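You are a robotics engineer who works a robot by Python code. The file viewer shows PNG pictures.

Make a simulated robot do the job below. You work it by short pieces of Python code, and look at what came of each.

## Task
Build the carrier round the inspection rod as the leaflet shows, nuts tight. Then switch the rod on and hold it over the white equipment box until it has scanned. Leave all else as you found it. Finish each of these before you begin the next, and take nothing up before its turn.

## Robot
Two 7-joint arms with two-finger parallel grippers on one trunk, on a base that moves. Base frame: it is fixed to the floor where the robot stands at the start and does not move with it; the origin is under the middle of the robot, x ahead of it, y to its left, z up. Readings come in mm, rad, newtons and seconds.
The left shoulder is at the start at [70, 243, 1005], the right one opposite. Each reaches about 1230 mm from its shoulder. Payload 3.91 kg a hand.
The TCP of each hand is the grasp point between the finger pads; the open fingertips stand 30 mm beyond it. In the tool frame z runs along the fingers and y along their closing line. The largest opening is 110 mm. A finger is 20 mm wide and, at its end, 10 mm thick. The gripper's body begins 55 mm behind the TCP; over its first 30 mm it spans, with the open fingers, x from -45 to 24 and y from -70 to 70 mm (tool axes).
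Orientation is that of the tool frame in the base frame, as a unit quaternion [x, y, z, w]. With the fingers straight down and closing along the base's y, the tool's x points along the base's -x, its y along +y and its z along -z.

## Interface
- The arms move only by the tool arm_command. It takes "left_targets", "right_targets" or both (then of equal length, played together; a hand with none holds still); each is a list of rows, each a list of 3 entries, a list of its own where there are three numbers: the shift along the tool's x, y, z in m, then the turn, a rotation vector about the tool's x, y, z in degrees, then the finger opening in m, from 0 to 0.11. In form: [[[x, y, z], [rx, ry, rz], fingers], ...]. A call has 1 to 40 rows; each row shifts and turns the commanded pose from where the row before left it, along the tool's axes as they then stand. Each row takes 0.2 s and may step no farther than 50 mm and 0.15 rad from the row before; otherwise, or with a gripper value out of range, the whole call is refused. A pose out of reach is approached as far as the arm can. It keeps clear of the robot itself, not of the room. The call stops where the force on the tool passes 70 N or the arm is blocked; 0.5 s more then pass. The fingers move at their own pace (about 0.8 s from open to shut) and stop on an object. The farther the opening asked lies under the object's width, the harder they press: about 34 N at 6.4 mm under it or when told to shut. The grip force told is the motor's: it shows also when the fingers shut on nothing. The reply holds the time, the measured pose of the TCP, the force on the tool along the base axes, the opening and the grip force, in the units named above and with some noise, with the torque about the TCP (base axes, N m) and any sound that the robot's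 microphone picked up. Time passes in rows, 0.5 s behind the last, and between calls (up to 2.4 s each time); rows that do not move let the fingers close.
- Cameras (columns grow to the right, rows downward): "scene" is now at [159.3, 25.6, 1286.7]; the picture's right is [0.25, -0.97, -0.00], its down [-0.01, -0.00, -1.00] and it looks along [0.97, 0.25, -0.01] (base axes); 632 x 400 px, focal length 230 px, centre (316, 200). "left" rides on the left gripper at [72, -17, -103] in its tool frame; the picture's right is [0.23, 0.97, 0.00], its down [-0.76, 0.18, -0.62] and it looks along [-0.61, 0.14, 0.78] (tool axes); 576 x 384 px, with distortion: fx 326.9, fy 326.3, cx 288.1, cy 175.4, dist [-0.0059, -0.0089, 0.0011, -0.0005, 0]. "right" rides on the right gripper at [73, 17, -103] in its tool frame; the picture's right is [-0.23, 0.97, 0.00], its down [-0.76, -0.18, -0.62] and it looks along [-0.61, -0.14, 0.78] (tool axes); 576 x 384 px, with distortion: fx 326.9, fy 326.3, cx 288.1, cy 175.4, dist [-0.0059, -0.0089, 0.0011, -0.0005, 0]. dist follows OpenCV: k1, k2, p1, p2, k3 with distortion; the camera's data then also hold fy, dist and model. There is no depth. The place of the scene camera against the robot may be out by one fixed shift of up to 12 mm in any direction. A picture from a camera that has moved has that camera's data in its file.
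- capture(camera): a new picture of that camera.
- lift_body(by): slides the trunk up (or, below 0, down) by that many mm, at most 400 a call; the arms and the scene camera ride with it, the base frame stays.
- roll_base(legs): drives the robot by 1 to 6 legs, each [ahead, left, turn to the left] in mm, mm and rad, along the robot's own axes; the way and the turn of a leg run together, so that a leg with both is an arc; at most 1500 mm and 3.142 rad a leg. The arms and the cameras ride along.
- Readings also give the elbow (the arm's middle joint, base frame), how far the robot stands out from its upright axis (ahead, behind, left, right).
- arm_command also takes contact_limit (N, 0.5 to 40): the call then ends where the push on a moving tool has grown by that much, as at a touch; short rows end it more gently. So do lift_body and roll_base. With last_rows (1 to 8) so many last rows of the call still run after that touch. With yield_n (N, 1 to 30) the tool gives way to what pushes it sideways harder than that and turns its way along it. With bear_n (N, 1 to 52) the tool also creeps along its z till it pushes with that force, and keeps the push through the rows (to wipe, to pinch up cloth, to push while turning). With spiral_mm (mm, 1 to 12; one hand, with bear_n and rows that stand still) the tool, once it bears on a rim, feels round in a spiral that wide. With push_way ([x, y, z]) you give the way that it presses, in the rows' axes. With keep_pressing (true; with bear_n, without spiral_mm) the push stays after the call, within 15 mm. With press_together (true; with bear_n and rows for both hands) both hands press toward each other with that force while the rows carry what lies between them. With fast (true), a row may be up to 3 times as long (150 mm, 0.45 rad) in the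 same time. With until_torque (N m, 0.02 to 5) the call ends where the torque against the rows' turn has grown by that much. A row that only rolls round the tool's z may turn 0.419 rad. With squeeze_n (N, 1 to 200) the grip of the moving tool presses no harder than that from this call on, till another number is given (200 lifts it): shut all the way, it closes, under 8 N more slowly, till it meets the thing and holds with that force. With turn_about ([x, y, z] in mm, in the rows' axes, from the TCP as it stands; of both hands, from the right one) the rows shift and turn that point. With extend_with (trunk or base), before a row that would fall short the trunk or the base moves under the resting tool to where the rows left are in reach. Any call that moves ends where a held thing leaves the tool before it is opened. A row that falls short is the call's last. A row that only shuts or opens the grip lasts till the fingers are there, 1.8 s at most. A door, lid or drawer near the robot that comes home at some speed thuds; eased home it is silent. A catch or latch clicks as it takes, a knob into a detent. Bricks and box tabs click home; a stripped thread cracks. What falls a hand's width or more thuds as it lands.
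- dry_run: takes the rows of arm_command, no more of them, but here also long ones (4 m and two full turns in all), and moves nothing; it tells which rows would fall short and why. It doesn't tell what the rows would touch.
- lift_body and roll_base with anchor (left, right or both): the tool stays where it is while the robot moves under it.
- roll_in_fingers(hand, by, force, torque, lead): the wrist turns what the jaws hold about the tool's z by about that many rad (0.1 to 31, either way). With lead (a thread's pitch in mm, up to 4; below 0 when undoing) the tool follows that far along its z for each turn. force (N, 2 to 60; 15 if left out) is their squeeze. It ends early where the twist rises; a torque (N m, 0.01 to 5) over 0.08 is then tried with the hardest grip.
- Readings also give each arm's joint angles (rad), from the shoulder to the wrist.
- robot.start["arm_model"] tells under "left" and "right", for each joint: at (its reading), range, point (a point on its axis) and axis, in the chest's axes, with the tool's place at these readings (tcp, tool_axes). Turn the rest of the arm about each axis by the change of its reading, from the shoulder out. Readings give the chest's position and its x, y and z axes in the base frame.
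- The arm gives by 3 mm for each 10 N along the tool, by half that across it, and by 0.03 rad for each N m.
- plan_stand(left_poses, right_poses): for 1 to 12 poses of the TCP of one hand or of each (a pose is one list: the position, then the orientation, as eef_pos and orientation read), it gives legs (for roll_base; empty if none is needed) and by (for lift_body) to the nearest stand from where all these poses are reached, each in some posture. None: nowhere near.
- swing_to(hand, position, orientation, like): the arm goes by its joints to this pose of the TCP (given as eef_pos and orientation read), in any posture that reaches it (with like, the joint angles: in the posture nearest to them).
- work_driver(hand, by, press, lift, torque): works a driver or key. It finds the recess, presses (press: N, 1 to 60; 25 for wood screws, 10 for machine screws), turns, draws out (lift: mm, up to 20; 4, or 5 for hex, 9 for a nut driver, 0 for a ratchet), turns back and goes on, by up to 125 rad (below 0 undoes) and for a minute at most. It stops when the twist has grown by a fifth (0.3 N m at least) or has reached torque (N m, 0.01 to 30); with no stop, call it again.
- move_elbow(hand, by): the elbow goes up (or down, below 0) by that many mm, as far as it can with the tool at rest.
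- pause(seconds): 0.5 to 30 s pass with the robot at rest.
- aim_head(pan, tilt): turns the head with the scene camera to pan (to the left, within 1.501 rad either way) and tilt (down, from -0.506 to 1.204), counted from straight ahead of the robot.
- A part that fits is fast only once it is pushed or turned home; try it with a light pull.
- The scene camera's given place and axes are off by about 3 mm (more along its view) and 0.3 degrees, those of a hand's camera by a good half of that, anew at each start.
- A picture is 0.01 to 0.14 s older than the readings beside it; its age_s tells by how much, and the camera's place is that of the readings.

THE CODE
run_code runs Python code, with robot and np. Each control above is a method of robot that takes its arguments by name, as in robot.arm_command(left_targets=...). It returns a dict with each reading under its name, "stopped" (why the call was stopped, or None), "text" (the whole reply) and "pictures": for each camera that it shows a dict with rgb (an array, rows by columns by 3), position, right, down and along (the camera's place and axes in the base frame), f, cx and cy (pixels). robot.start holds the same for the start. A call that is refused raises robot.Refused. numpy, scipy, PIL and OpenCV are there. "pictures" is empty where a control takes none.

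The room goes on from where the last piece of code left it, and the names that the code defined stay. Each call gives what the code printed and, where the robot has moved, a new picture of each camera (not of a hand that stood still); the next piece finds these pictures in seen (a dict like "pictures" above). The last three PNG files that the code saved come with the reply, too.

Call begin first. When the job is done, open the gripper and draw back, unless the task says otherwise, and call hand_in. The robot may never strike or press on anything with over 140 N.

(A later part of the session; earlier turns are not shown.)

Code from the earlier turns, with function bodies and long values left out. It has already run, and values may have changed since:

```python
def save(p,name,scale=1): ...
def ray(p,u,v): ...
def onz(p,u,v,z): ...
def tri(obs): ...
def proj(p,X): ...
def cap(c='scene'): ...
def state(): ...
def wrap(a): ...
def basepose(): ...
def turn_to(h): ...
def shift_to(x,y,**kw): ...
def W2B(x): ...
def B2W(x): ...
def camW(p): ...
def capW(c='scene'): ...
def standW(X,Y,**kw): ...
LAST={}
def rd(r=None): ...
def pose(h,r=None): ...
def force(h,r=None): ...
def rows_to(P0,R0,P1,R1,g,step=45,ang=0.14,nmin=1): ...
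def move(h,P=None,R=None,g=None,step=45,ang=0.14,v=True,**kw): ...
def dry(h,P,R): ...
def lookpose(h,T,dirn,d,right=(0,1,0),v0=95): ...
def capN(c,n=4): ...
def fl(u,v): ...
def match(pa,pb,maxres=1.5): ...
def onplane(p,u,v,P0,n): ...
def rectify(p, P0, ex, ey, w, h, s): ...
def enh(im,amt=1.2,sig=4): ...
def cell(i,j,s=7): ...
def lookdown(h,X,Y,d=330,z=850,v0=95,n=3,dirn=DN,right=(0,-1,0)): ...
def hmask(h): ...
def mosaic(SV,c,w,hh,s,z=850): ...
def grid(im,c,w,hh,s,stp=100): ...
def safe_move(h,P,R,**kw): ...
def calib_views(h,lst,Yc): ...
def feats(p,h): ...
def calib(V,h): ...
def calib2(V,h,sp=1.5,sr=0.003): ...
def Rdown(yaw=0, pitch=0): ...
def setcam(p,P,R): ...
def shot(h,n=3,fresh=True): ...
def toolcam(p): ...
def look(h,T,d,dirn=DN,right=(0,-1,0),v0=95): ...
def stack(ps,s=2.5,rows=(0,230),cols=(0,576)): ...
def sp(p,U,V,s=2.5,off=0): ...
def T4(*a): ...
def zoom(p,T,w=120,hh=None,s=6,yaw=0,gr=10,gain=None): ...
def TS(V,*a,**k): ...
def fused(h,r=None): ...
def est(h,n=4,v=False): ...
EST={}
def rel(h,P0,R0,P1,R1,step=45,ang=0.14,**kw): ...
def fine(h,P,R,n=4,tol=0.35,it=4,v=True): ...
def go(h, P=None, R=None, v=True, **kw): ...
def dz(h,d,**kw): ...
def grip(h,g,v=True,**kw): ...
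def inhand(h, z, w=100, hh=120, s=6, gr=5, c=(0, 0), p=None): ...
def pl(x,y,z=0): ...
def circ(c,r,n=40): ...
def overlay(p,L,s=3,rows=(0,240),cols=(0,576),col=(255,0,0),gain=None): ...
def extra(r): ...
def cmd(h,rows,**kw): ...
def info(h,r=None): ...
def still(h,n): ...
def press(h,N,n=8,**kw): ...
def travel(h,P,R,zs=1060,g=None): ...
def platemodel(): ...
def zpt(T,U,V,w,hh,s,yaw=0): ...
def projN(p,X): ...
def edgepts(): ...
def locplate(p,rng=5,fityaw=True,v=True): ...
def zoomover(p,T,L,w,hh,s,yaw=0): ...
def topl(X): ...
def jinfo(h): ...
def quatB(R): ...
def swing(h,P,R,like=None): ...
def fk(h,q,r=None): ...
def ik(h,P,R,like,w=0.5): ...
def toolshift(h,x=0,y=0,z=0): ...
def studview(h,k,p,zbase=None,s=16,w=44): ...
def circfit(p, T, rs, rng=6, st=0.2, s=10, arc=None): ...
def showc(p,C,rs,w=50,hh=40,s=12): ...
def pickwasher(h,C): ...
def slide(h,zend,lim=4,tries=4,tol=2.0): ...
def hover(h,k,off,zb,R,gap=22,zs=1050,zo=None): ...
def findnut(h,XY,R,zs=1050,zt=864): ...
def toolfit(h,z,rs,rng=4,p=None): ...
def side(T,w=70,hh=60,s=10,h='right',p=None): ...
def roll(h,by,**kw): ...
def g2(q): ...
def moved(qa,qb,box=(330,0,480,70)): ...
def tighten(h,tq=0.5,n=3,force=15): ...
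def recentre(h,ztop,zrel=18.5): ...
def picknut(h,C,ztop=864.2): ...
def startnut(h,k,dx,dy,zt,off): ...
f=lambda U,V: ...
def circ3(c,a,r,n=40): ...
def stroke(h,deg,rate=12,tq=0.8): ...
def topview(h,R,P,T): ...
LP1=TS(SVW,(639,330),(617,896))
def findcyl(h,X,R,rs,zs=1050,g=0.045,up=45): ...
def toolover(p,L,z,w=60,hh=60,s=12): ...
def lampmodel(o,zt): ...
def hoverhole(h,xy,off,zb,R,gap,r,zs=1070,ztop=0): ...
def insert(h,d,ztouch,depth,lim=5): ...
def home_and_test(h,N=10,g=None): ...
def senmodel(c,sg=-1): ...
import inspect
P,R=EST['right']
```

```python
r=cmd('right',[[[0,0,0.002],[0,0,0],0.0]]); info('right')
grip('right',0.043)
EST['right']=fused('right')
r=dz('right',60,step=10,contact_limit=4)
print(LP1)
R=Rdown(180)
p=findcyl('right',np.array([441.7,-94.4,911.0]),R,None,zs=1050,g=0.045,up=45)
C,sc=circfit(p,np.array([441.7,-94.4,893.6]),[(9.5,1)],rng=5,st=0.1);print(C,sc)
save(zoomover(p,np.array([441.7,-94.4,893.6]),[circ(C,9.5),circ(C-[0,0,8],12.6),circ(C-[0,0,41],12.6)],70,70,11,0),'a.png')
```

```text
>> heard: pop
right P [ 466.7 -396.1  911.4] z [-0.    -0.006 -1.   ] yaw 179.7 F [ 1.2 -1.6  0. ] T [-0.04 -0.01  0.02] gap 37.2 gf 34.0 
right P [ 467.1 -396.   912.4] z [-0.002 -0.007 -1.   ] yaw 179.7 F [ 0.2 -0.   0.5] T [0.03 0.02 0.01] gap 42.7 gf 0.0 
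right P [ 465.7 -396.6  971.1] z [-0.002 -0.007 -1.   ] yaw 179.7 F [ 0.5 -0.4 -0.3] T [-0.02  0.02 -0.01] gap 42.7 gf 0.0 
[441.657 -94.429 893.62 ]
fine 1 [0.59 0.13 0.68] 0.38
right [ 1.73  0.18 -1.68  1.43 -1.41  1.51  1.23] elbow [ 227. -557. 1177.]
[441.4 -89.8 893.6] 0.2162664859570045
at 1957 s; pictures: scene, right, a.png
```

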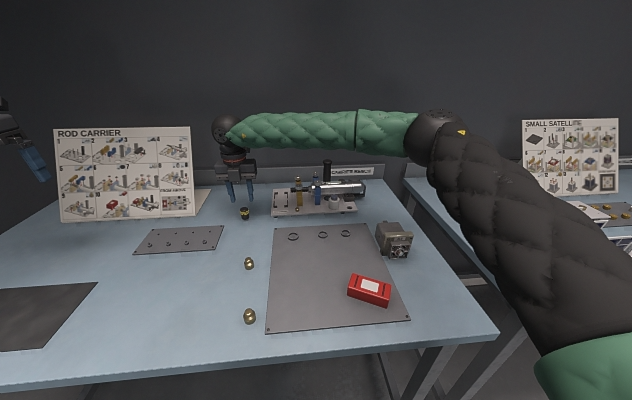

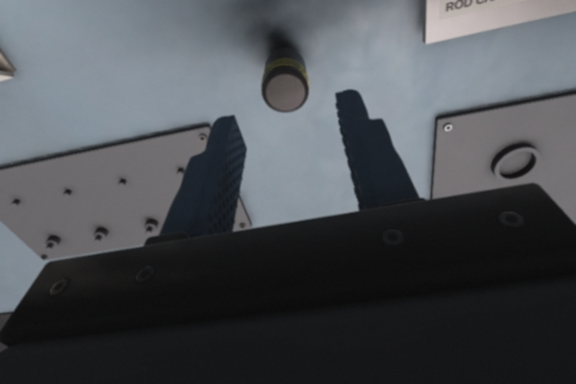

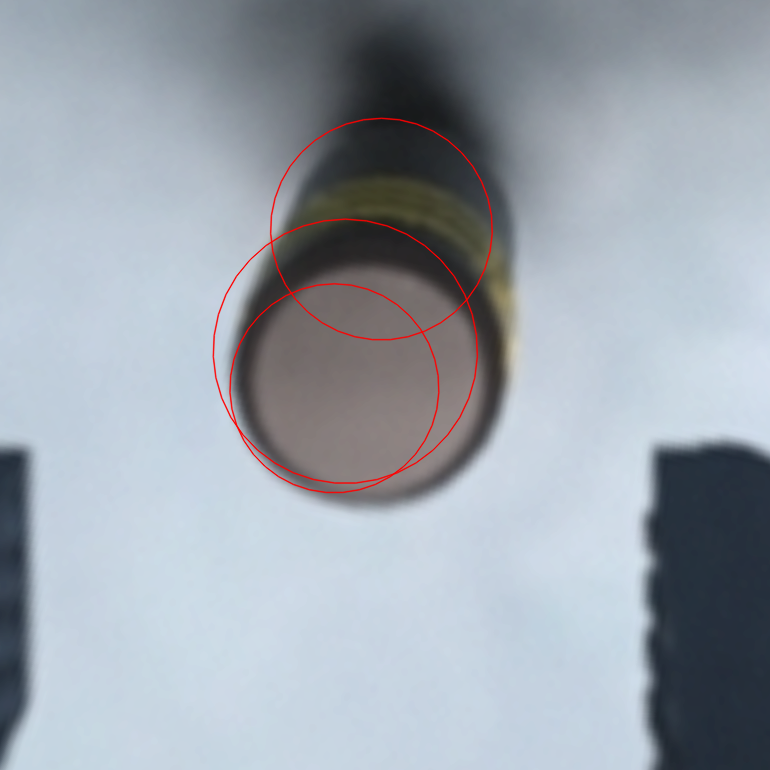

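```python
R=Rdown(180)
Ps=np.array([466.8,-397.0,970.0])
travel('right',Ps,R,zs=1050,g=0.046); fine('right',Ps,R,it=2)
p=setcam(shot('right'),Ps,R)
T=pl(-63,-69.2,0)
save(zoomover(p,T+[0,0,30],[circ(T+[0,0,z],r) for z,r in [(0,19),(35,19),(50,11)]],90,90,8,0),'a.png')
```

```text
fine 1 [0.24 0.98 0.11] 0.39
at 1969 s; pictures: scene, right, a.png
```

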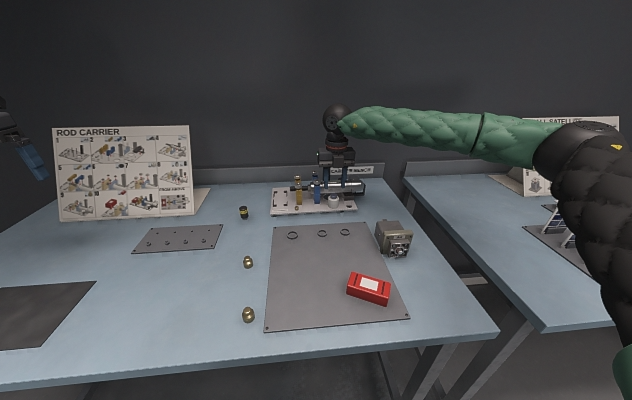

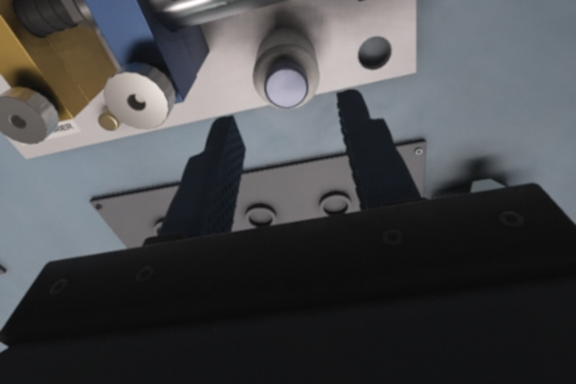

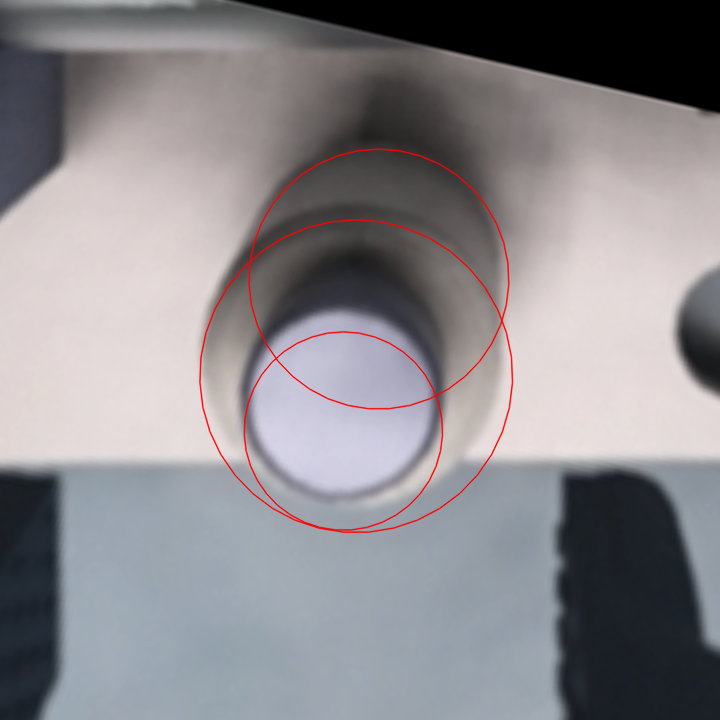

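```python
r=go('right',[466.8,-396.8,912],R,step=10,contact_limit=4)
grip('right',0.0)
r=press('right',10,n=10)
rd(); info('right'); extra(LAST['r'])
```

```text
right P [ 465.5 -398.   911.6] z [-0.003 -0.003 -1.   ] yaw -179.9 F [ 0.4 -0.3 -0.3] T [0.02 0.03 0.  ] gap 45.7 gf 0.1 
   >> heard: snap
right P [ 465.4 -397.9  910.7] z [-0.005 -0.004 -1.   ] yaw -179.9 F [-3.8 -0.2  1.5] T [-0.   -0.01  0.  ] gap 36.9 gf 33.8 
right P [ 465.4 -397.8  910.7] z [-0.005 -0.004 -1.   ] yaw -179.9 F [-5.2 -1.4 10.9] T [-0.02  0.05 -0.08] gap 36.9 gf 33.9 
right P [ 465.4 -397.8  910.7] z [-0.005 -0.004 -1.   ] yaw -179.9 F [-4.7 -1.7  9.9] T [-0.01  0.04 -0.01] gap 36.9 gf 33.9
at 1976 s; pictures: scene, right
```

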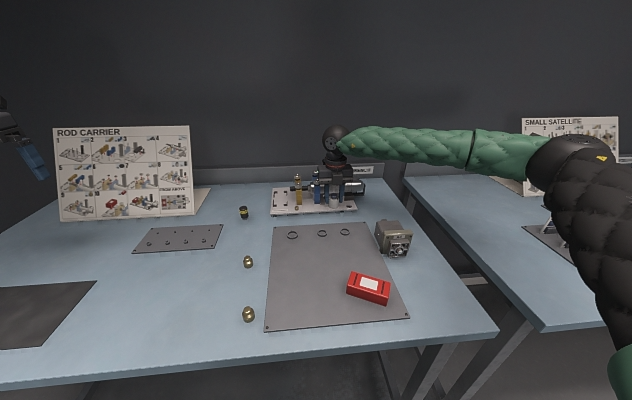

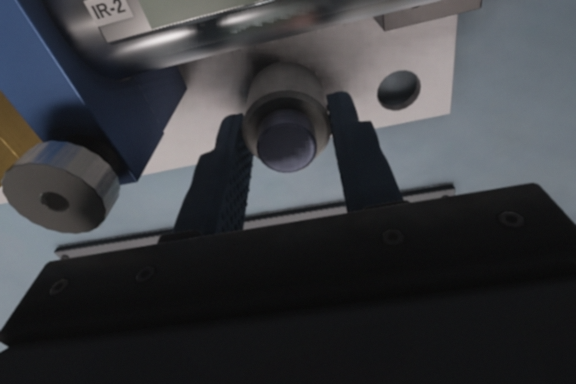

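```python
r=cmd('right',[[[-0.0006,0,-0.001],[0,0,0],0.0]]); info('right')
grip('right',0.045)
EST['right']=fused('right')
r=dz('right',60,step=10,contact_limit=4)
R=Rdown(180)
p=findcyl('right',np.array([441.7,-94.4,911.0]),R,None,zs=1050,g=0.045,up=45)
C,sc=circfit(p,np.array([441.7,-94.4,893.6]),[(10.5,1)],rng=5,st=0.1);print(C,sc)
save(zoomover(p,np.array([441.7,-94.4,893.6]),[circ(C,10.5),circ(C-[0,0,2],12.6),circ(C-[0,0,35],12.6),circ(C-[0,0,43],9.5)],70,70,11,0),'a.png')
```

```text
right P [ 465.4 -397.8  910.7] z [-0.005 -0.004 -1.   ] yaw -179.9 F [-3.9 -1.7  9. ] T [-0.01  0.07  0.01] gap 36.9 gf 33.5 
right P [ 465.6 -397.   911.7] z [-0.005 -0.004 -1.   ] yaw -179.9 F [-0.8 -0.3 -1.1] T [-0.03  0.   -0.01] gap 44.5 gf 0.1 
right P [ 463.6 -396.3  968.1] z [-0.007 -0.001 -1.   ] yaw -179.9 F [0.3 1.1 0.4] T [-0.   -0.03  0.03] gap 44.5 gf 0.1 
fine 1 [-0.82  0.34 -0.24] 0.17
right [ 1.73  0.19 -1.66  1.43 -1.42  1.52  1.23] elbow [ 232. -556. 1172.]
[446.5 -94.6 893.6] 0.2750838655838346
at 1991 s; pictures: scene, right, a.png
```

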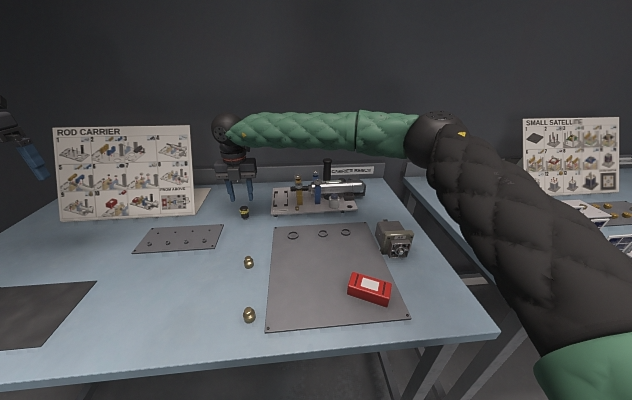

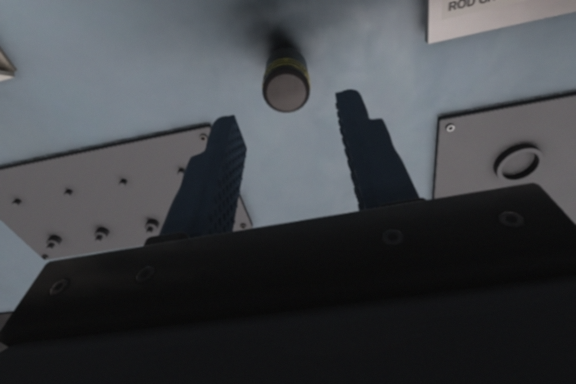

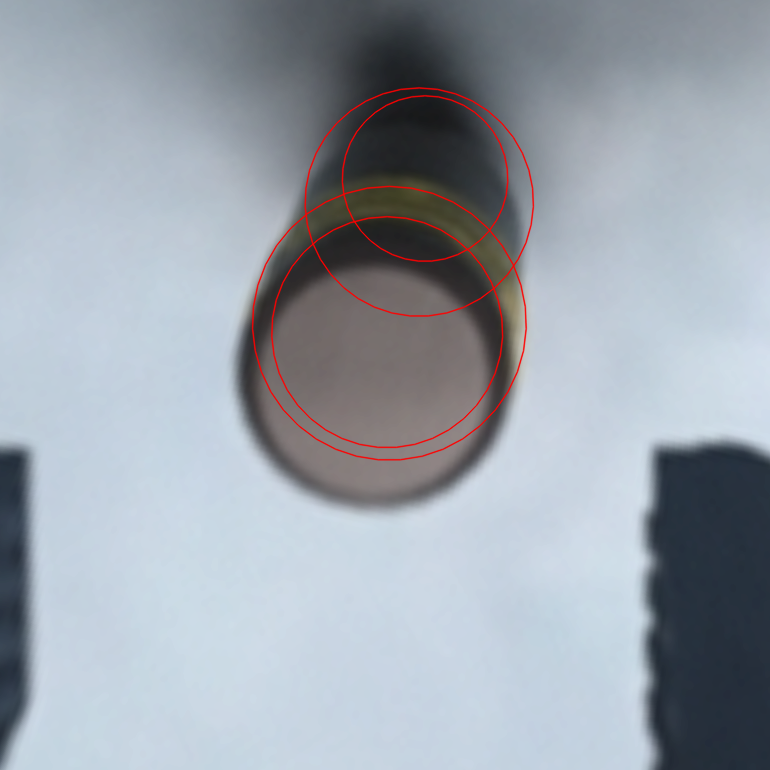

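```python
C,sc=circfit(p,np.array([441.7,-94.4,893.6]),[(10.5,-1)],rng=3,st=0.1);print(C,sc)
im1=zoomover(p,np.array([441.7,-94.4,893.6]),[circ(C,10.5),circ(C-[0,0,2],12.6),circ(C-[0,0,35],12.6),circ(C-[0,0,43],9.5)],70,70,8,0)
assert np.linalg.norm(C[:2]-[442.2,-93.3])<1.5
Pg=np.array([C[0],C[1],911.0])
r=go('right',Pg,R,step=10,contact_limit=4); fine('right',Pg,R,it=2)
grip('right',0.0)
r=dz('right',50,step=10)
p=shot('right')
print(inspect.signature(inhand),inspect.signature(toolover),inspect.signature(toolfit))
save(im1,'a.png')
```

```text
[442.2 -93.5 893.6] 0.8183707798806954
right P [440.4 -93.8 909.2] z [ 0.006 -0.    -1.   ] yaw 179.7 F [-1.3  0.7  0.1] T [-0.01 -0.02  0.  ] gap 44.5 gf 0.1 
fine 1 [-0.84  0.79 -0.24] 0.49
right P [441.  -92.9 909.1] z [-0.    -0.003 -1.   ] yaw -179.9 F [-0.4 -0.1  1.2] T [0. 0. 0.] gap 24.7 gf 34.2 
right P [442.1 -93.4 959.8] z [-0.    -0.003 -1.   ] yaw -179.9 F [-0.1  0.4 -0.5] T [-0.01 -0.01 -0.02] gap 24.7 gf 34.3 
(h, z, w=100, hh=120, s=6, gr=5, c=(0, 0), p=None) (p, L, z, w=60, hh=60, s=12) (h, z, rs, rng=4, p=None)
at 2004 s; pictures: scene, right, a.png
```

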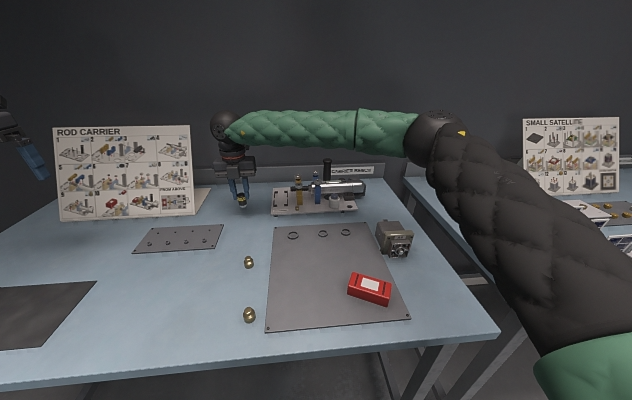

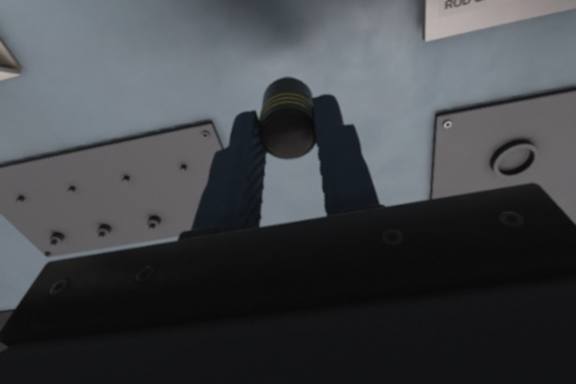

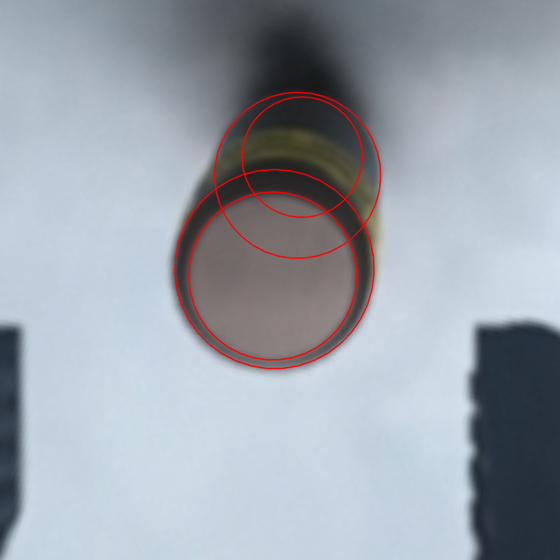

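```python
p=shot('right')
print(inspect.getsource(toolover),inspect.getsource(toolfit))
ims=[toolover(p,lampmodel((0,0),17.5),35,70,70,8),toolover(p,lampmodel((1,0),17.5),35,70,70,8)]
save(np.hstack([np.array(i) for i in ims]),'a.png')
```

```text
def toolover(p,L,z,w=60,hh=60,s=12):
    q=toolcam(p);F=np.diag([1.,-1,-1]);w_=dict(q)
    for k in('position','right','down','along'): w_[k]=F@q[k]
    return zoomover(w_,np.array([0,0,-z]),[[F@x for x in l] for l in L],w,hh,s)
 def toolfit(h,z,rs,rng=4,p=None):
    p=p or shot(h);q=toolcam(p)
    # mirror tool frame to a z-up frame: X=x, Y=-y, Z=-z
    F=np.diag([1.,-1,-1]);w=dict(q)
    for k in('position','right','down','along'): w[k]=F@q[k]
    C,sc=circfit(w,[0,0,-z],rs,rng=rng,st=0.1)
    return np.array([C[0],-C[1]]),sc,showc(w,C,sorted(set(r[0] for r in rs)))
at 2004 s; pictures: scene, a.png
```

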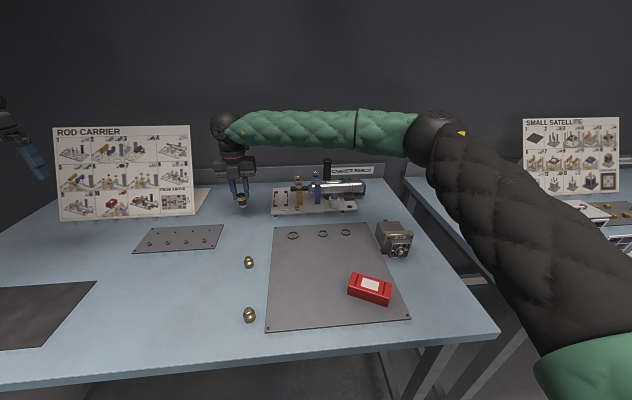

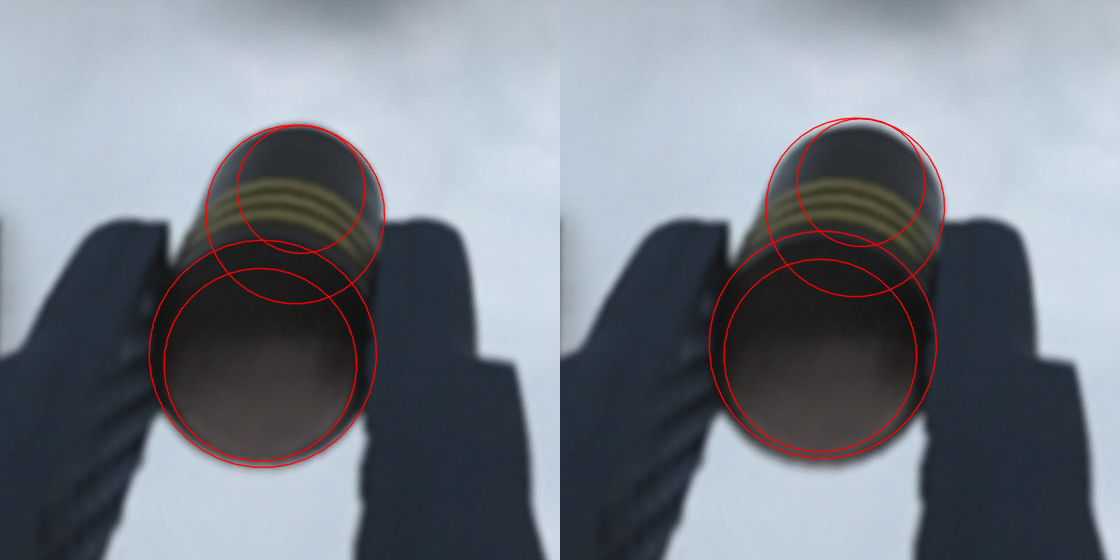

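```python
d,im,p=hoverhole('right',(-72.5,-123.8),(0,0),61,Rdown(180),54,10)
save(im,'a.png'); info('right')
```

```text
fine 1 [ 0.84  0.05 -0.36] 0.26
right [ 1.74  0.73 -1.66  1.66 -1.45  1.59  0.92] elbow [ 120. -827. 1160.]
hole [0.5 0.2 0. ] 0.9285735940867079
right P [ 459.7 -451.7  979.2] z [-0.002 -0.004 -1.   ] yaw 179.7 F [ 0.7 -0.  -0.2] T [0.02 0.02 0.03] gap 24.7 gf 33.9
at 2016 s; pictures: scene, right, a.png
```

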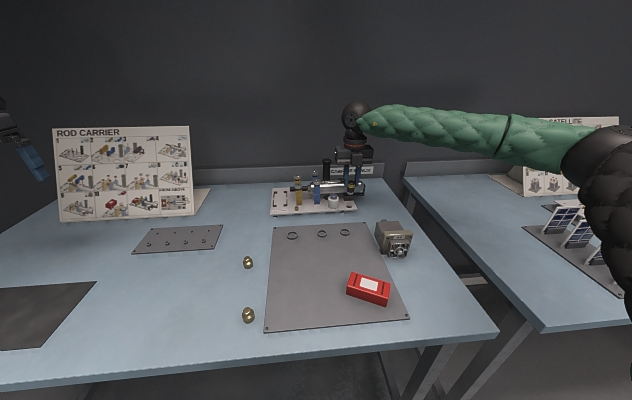

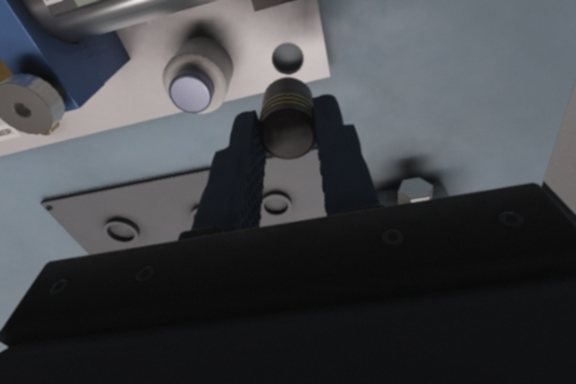

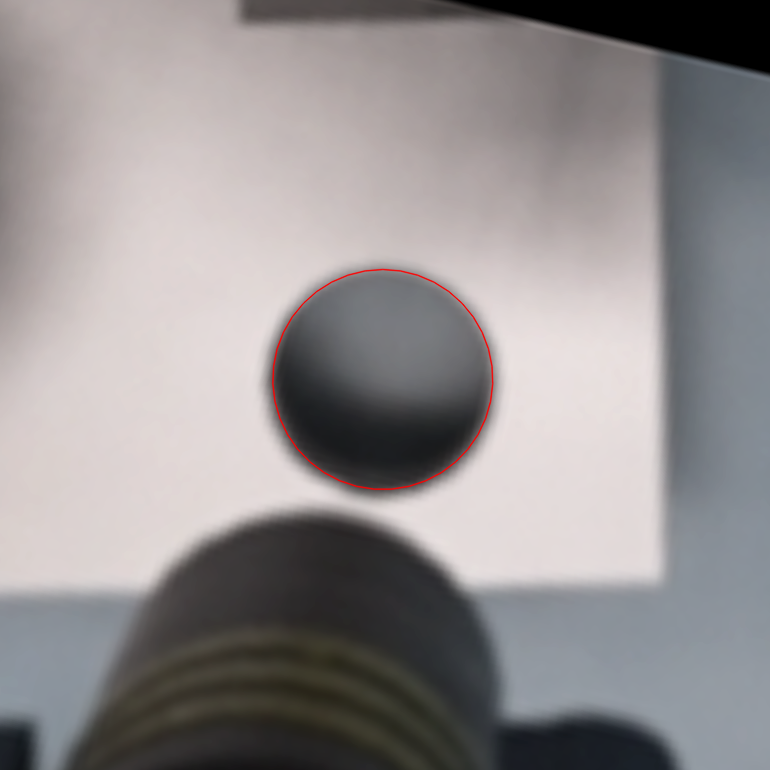

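```python
ok=insert('right',d,925,8); print(ok)
```

```text
right P [ 460.2 -452.5  929.2] z [-0.002 -0.004 -1.   ] yaw 179.7 F [ 0.1 -0.9 -0.8] T [0.03 0.01 0.  ] gap 24.7 gf 34.4 
fine 1 [-0.26  0.01  0.03] 0.25
   >> heard: snap | stopped in row 10 (right hand): the force on the tool changed by as much as was asked; the commanded pose now lies on the row's line, as far along as the tool got
right P [ 458.9 -452.7  916.1] z [ 0.001 -0.004 -1.   ] yaw -179.9 F [-7.   1.1  1. ] T [-0.01  0.12  0.01] gap 24.7 gf 34.2 STOP
depth 8.393071006710443
True
at 2029 s; pictures: scene, right
```

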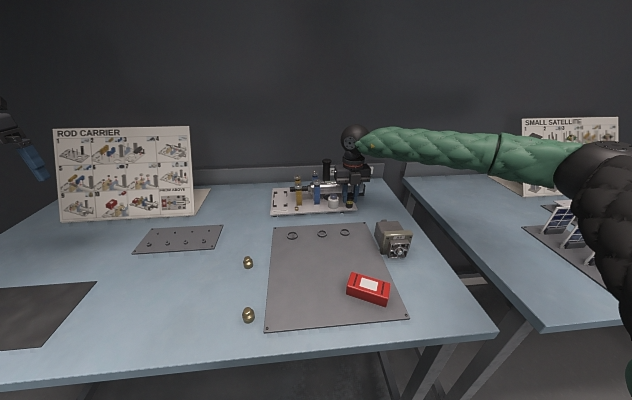

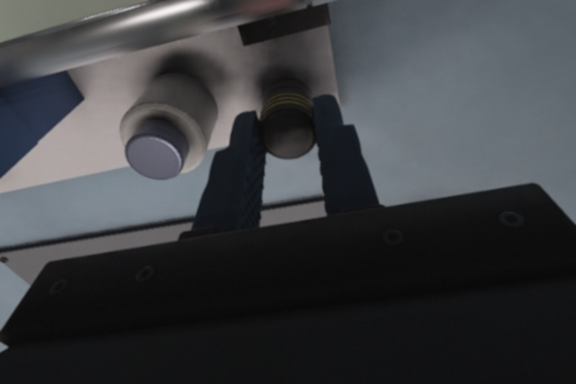

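```python
r=cmd('right',[[[-0.0008,0,0],[0,0,0],0.0]]); info('right')
r=press('right',8,n=6)
grip('right',0.031)
EST['right']=fused('right')
r=dz('right',60,step=10,contact_limit=4)
```

```text
right P [ 458.8 -452.7  916.1] z [ 0.003 -0.003 -1.   ] yaw -179.9 F [0.  0.8 1.5] T [-0.03  0.11  0.01] gap 24.7 gf 33.6 
right P [ 458.9 -452.7  916.1] z [ 0.003 -0.003 -1.   ] yaw -179.8 F [-4.7 -0.9  7.7] T [-0.07  0.11  0.06] gap 24.7 gf 33.6 
right P [ 459.4 -453.   916.1] z [ 0.001 -0.004 -1.   ] yaw -179.8 F [0.  0.  0.9] T [ 0.02  0.01 -0.02] gap 31.3 gf 0.1 
right P [ 459.9 -452.9  970.3] z [ 0.001 -0.004 -1.   ] yaw -179.8 F [ 0.3 -0.2  0.2] T [-0.    0.05  0.01] gap 31.3 gf 0.0
at 2035 s; pictures: scene, right
```

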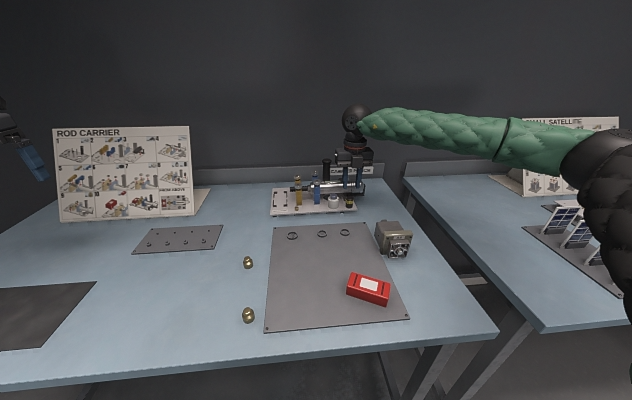

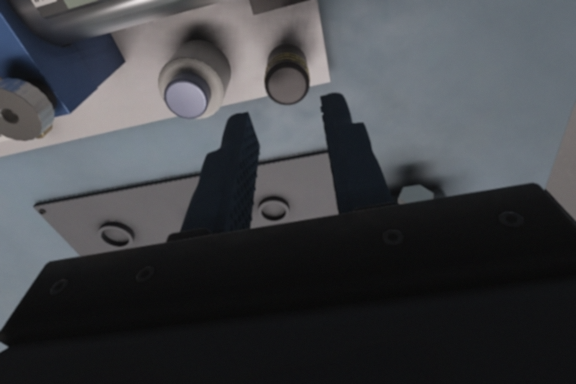

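```python
T=pl(72.5,-123.8,35)
R=Rdown(270)
Pg=T+[0,0,30+40]
go('right',[EST['right'][0][0],EST['right'][0][1],1060],v=False)
travel('right',Pg,R,zs=1060,g=0.004); fine('right',Pg,R,it=2); jinfo('right')
p=setcam(shot('right'),Pg,R)
C,sc=circfit(p,T,[(10.5,-1)],rng=4,st=0.1);print(C-T,sc)
save(zoomover(p,T,[circ(C,10.5),circ(C-[0,0,2],12.6),circ(C-[0,0,35],12.6)],70,70,8,90),'a.png')
```

```text
fine 0 [-0.97 -0.78 -0.56] 0.24
right [ 1.68  0.52 -1.61  1.2  -1.5   1.62 -0.9 ] elbow [ 183. -733. 1139.]
[ 0.9 -0.5  0. ] 0.5788887246770629
at 2044 s; pictures: scene, right, a.png
```

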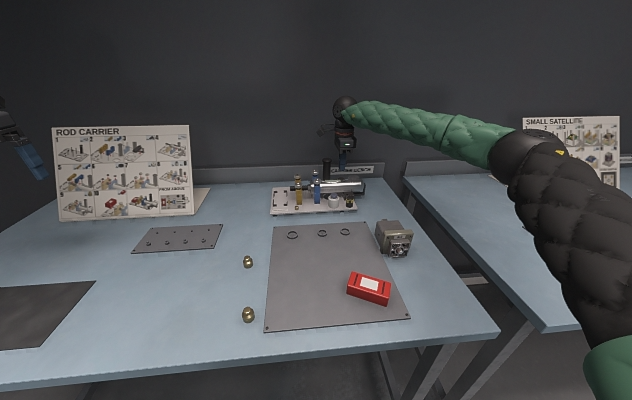

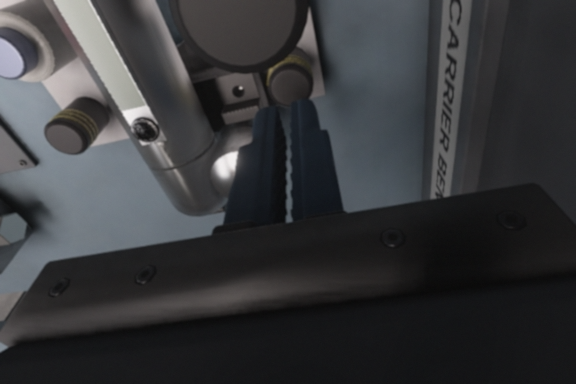

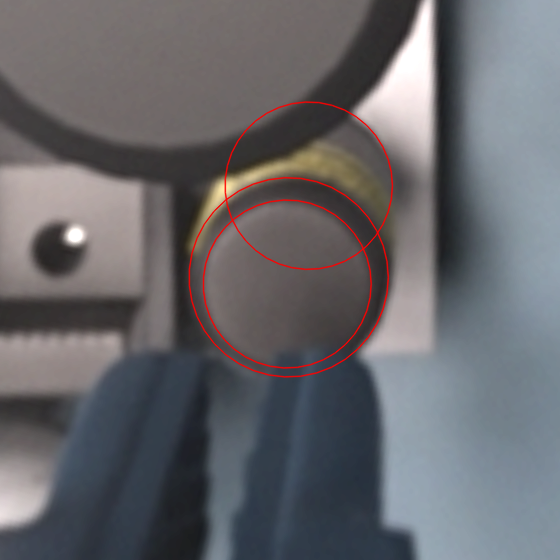

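```python
r=go('right',C+[0,0,36],R,step=10,contact_limit=3)
r=dz('right',-10,step=1.5,contact_limit=3)
r=press('right',7,n=5)
r=dz('right',60,step=10)
```

```text
right P [ 606.8 -450.   934.7] z [-0.002 -0.006 -1.   ] yaw -90.0 F [0.3 0.1 0.7] T [ 0.02 -0.01  0.  ] gap 5.0 gf 0.0 
   >> stopped in row 7 (right hand): the force on the tool changed by as much as was asked; the commanded pose now lies on the row's line, as far along as the tool got
right P [ 605.1 -451.9  929.9] z [-0.002 -0.006 -1.   ] yaw -90.0 F [ 0.3 -1.4  2.6] T [0.01 0.01 0.01] gap 4.7 gf 0.1 STOP
right P [ 605.1 -451.9  929.9] z [-0.    -0.004 -1.   ] yaw -90.0 F [-0.2 -0.9  8. ] T [0.06 0.03 0.01] gap 4.7 gf 0.1 
right P [ 605.3 -451.8  987.4] z [-0.002 -0.006 -1.   ] yaw -90.0 F [ 0.5  0.  -0.3] T [-0.01  0.01 -0.01] gap 4.8 gf 0.1
at 2050 s; pictures: scene, right
```

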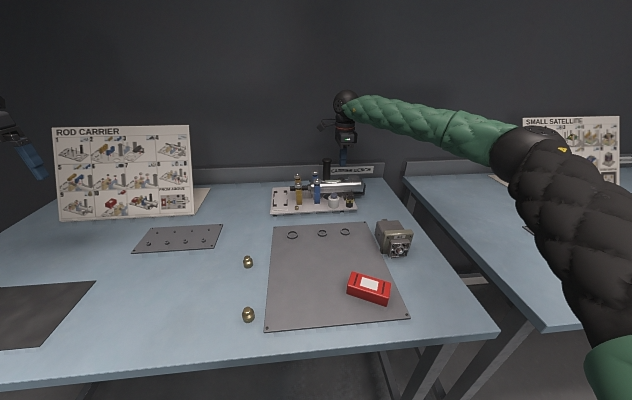

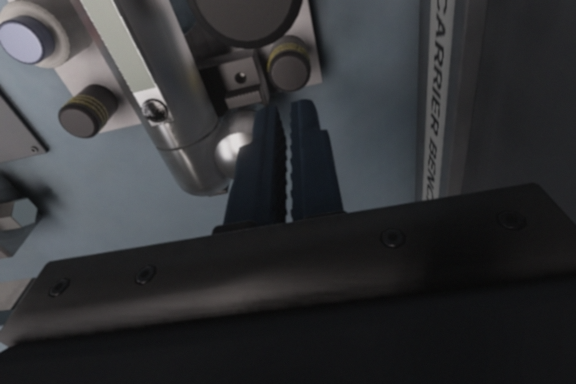

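```python
R=Rdown(180)
go('right',[EST['right'][0][0],EST['right'][0][1],1060],v=False)
Pg=np.array([234,-133,935.0])
travel('right',Pg,R,zs=1060,g=0.05); fine('right',Pg,R,it=2); jinfo('right')
p1=setcam(shot('right'),Pg,R)
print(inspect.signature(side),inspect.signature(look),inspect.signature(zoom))
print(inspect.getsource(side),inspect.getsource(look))
save(zoomover(p1,np.array([234,-133,870.]),[],70,70,11,0),'a.png')
```

```text
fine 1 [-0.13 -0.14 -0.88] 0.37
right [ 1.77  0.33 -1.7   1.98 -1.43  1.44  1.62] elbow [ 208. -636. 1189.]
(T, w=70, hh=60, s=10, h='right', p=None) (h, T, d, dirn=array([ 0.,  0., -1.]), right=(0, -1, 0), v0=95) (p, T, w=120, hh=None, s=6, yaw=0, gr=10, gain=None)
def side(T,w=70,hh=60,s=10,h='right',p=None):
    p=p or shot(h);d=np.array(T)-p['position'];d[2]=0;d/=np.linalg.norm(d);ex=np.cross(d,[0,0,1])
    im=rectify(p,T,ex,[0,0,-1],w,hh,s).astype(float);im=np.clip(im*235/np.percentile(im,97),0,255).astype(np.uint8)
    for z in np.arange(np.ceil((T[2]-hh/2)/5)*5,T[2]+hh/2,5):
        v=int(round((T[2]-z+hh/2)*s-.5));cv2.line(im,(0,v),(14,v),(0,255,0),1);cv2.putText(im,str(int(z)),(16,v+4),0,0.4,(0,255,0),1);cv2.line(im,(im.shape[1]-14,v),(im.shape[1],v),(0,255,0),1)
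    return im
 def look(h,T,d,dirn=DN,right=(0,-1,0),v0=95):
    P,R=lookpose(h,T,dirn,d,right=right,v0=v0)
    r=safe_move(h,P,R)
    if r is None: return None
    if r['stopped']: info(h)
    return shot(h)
at 2063 s; pictures: scene, right, a.png
```

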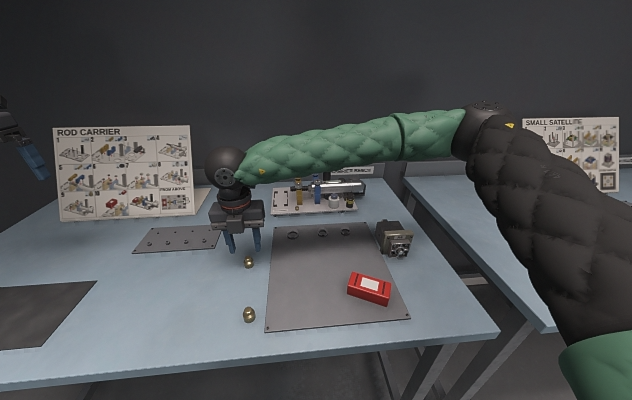

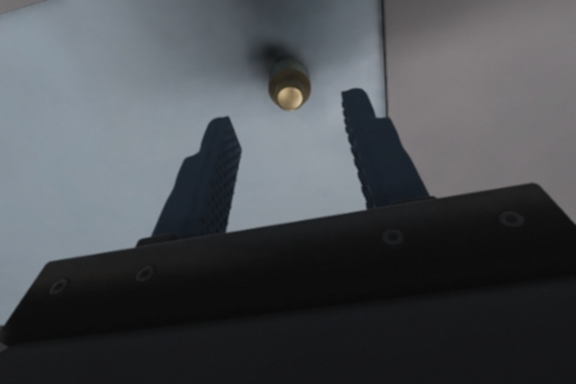

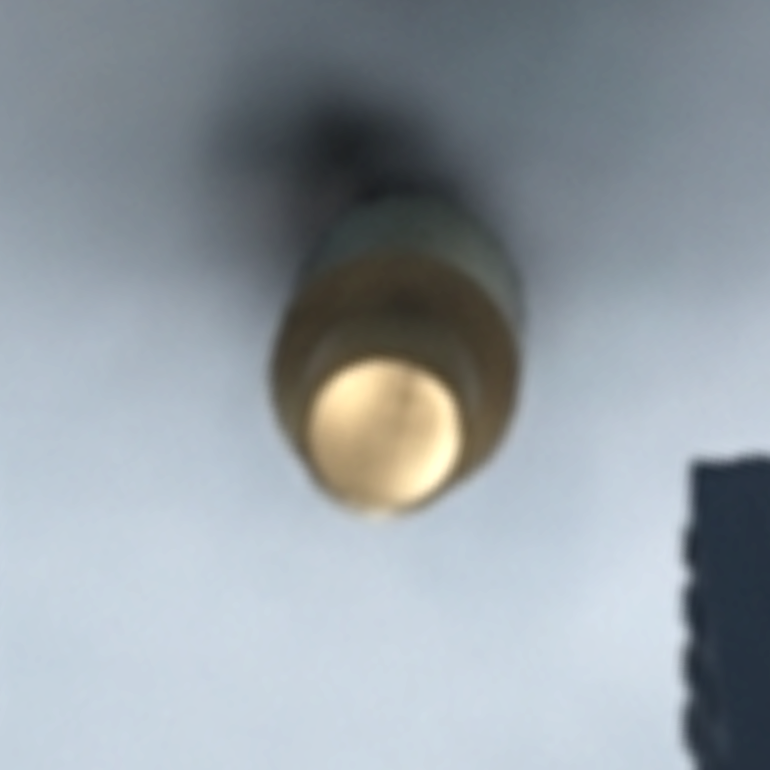

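```python
V=[p1]
for dy in (95,-70):
    Pg=np.array([226,-133+dy,935.0]); go('right',Pg,R,v=False); fine('right',Pg,R,it=1)
    V.append(setcam(shot('right'),Pg,R))
ims=[side(np.array([234,-133,866.]),60,50,10,p=q) for q in V]
save(np.hstack(ims),'a.png')
```

```text
fine 0 [-0.1  -0.63  0.31] 0.34
fine 0 [0.91 0.51 0.03] 0.11
at 2075 s; pictures: scene, right, a.png
```

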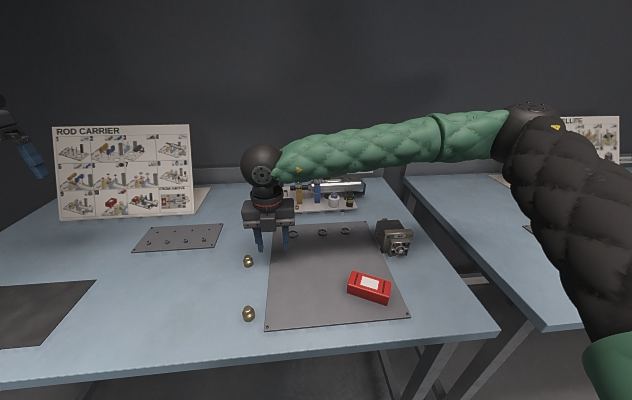

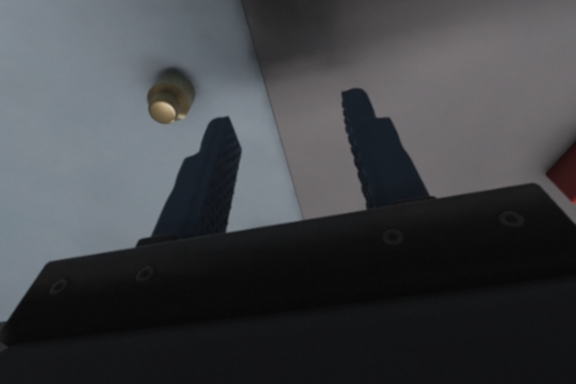

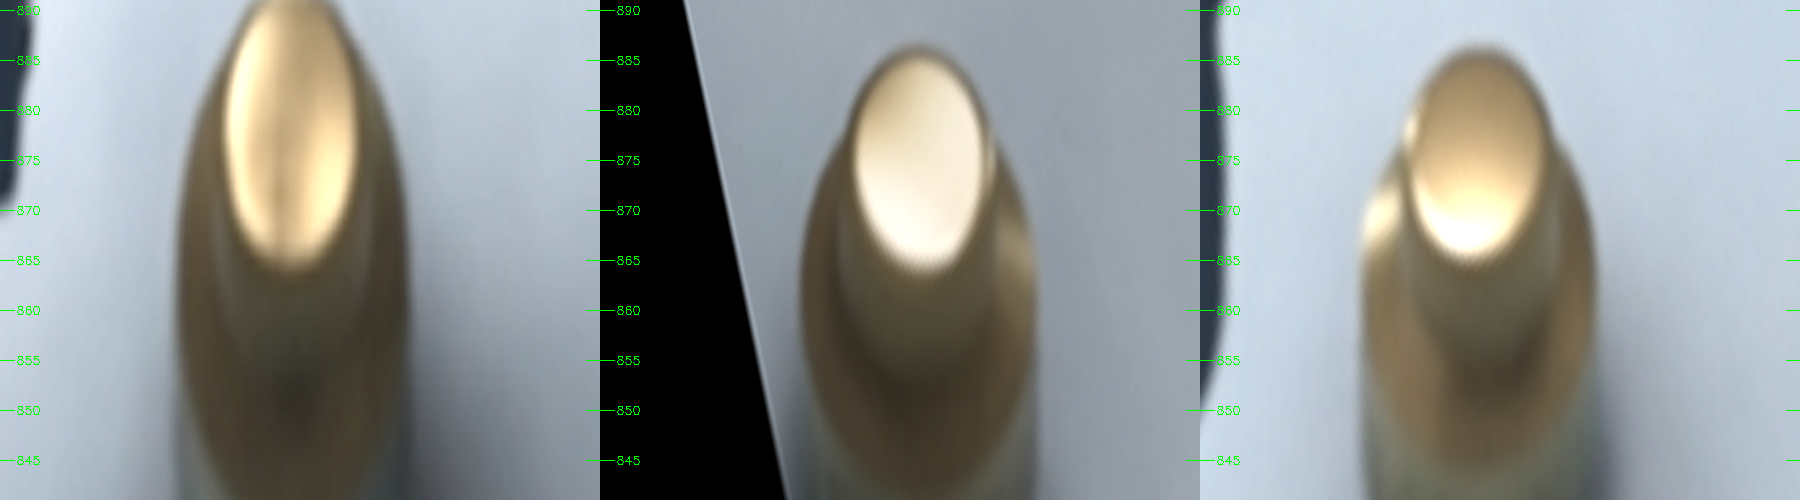

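```python
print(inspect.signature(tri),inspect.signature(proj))
obs=[]
for q in V:
    C,sc=circfit(q,np.array([233,-133,877.]),[(6.6,-1)],rng=5,st=0.1);print(C,sc); obs.append((q['position'],(C-q['position'])/np.linalg.norm(C-q['position'])))
def trirays(obs):
    A=sum(np.eye(3)-np.outer(d,d) for o,d in obs);b=sum((np.eye(3)-np.outer(d,d))@o for o,d in obs);return np.linalg.solve(A,b)
K=trirays(obs);print(K)
def wmodel(K,sg=-1,hb=13,H=26):
    K=np.array(K,float);return [circ(K,6.6),circ(K+[0,0,sg*hb],11.6),circ(K+[0,0,sg*H],11.6)]
save(np.hstack([np.array(zoomover(q,K-[0,0,10],wmodel(K,H=K[2]-850),60,60,10,0)) for q in V]),'a.png')
```

```text
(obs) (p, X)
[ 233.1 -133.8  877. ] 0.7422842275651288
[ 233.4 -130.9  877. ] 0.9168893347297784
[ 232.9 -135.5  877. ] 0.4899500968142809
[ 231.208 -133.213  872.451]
at 2075 s; pictures: a.png
```

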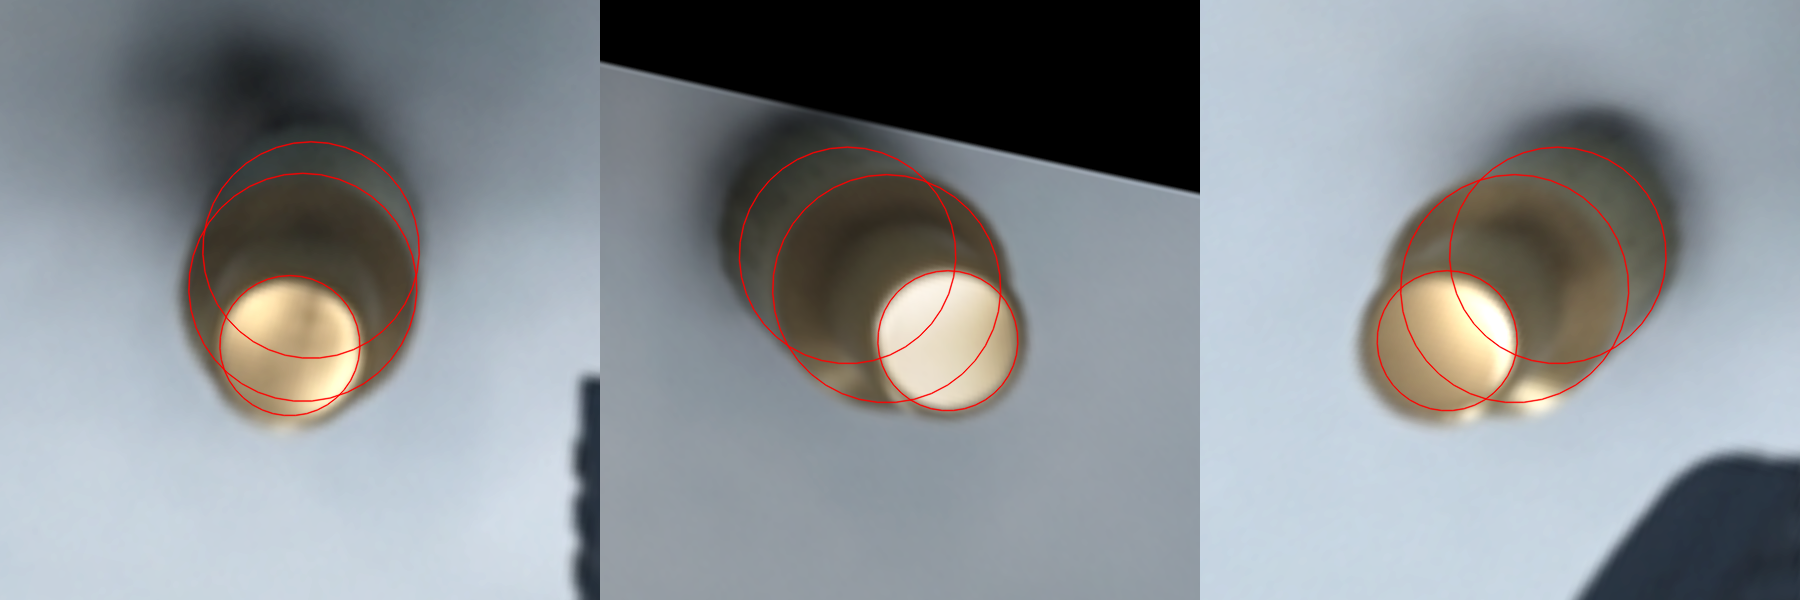

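```python
def wmodel(B,sg=1,h1=25,h2=14,r1=7.6,r2=12):
    B=np.array(B,float);return [circ(B+[0,0,sg*h1],r1),circ(B+[0,0,sg*h2],r2),circ(B,r2)]
rows=[]
for B,h1,h2 in [((232.5,-133.2,850),26,14),((231.8,-133.2,849),25,13)]:
    rows.append(np.hstack([np.array(zoomover(q,np.array([232,-133,864.]),wmodel(B,1,h1,h2),56,56,10,0)) for q in V]))
save(np.vstack(rows),'a.png')
```

```text
at 2075 s; pictures: a.png
```

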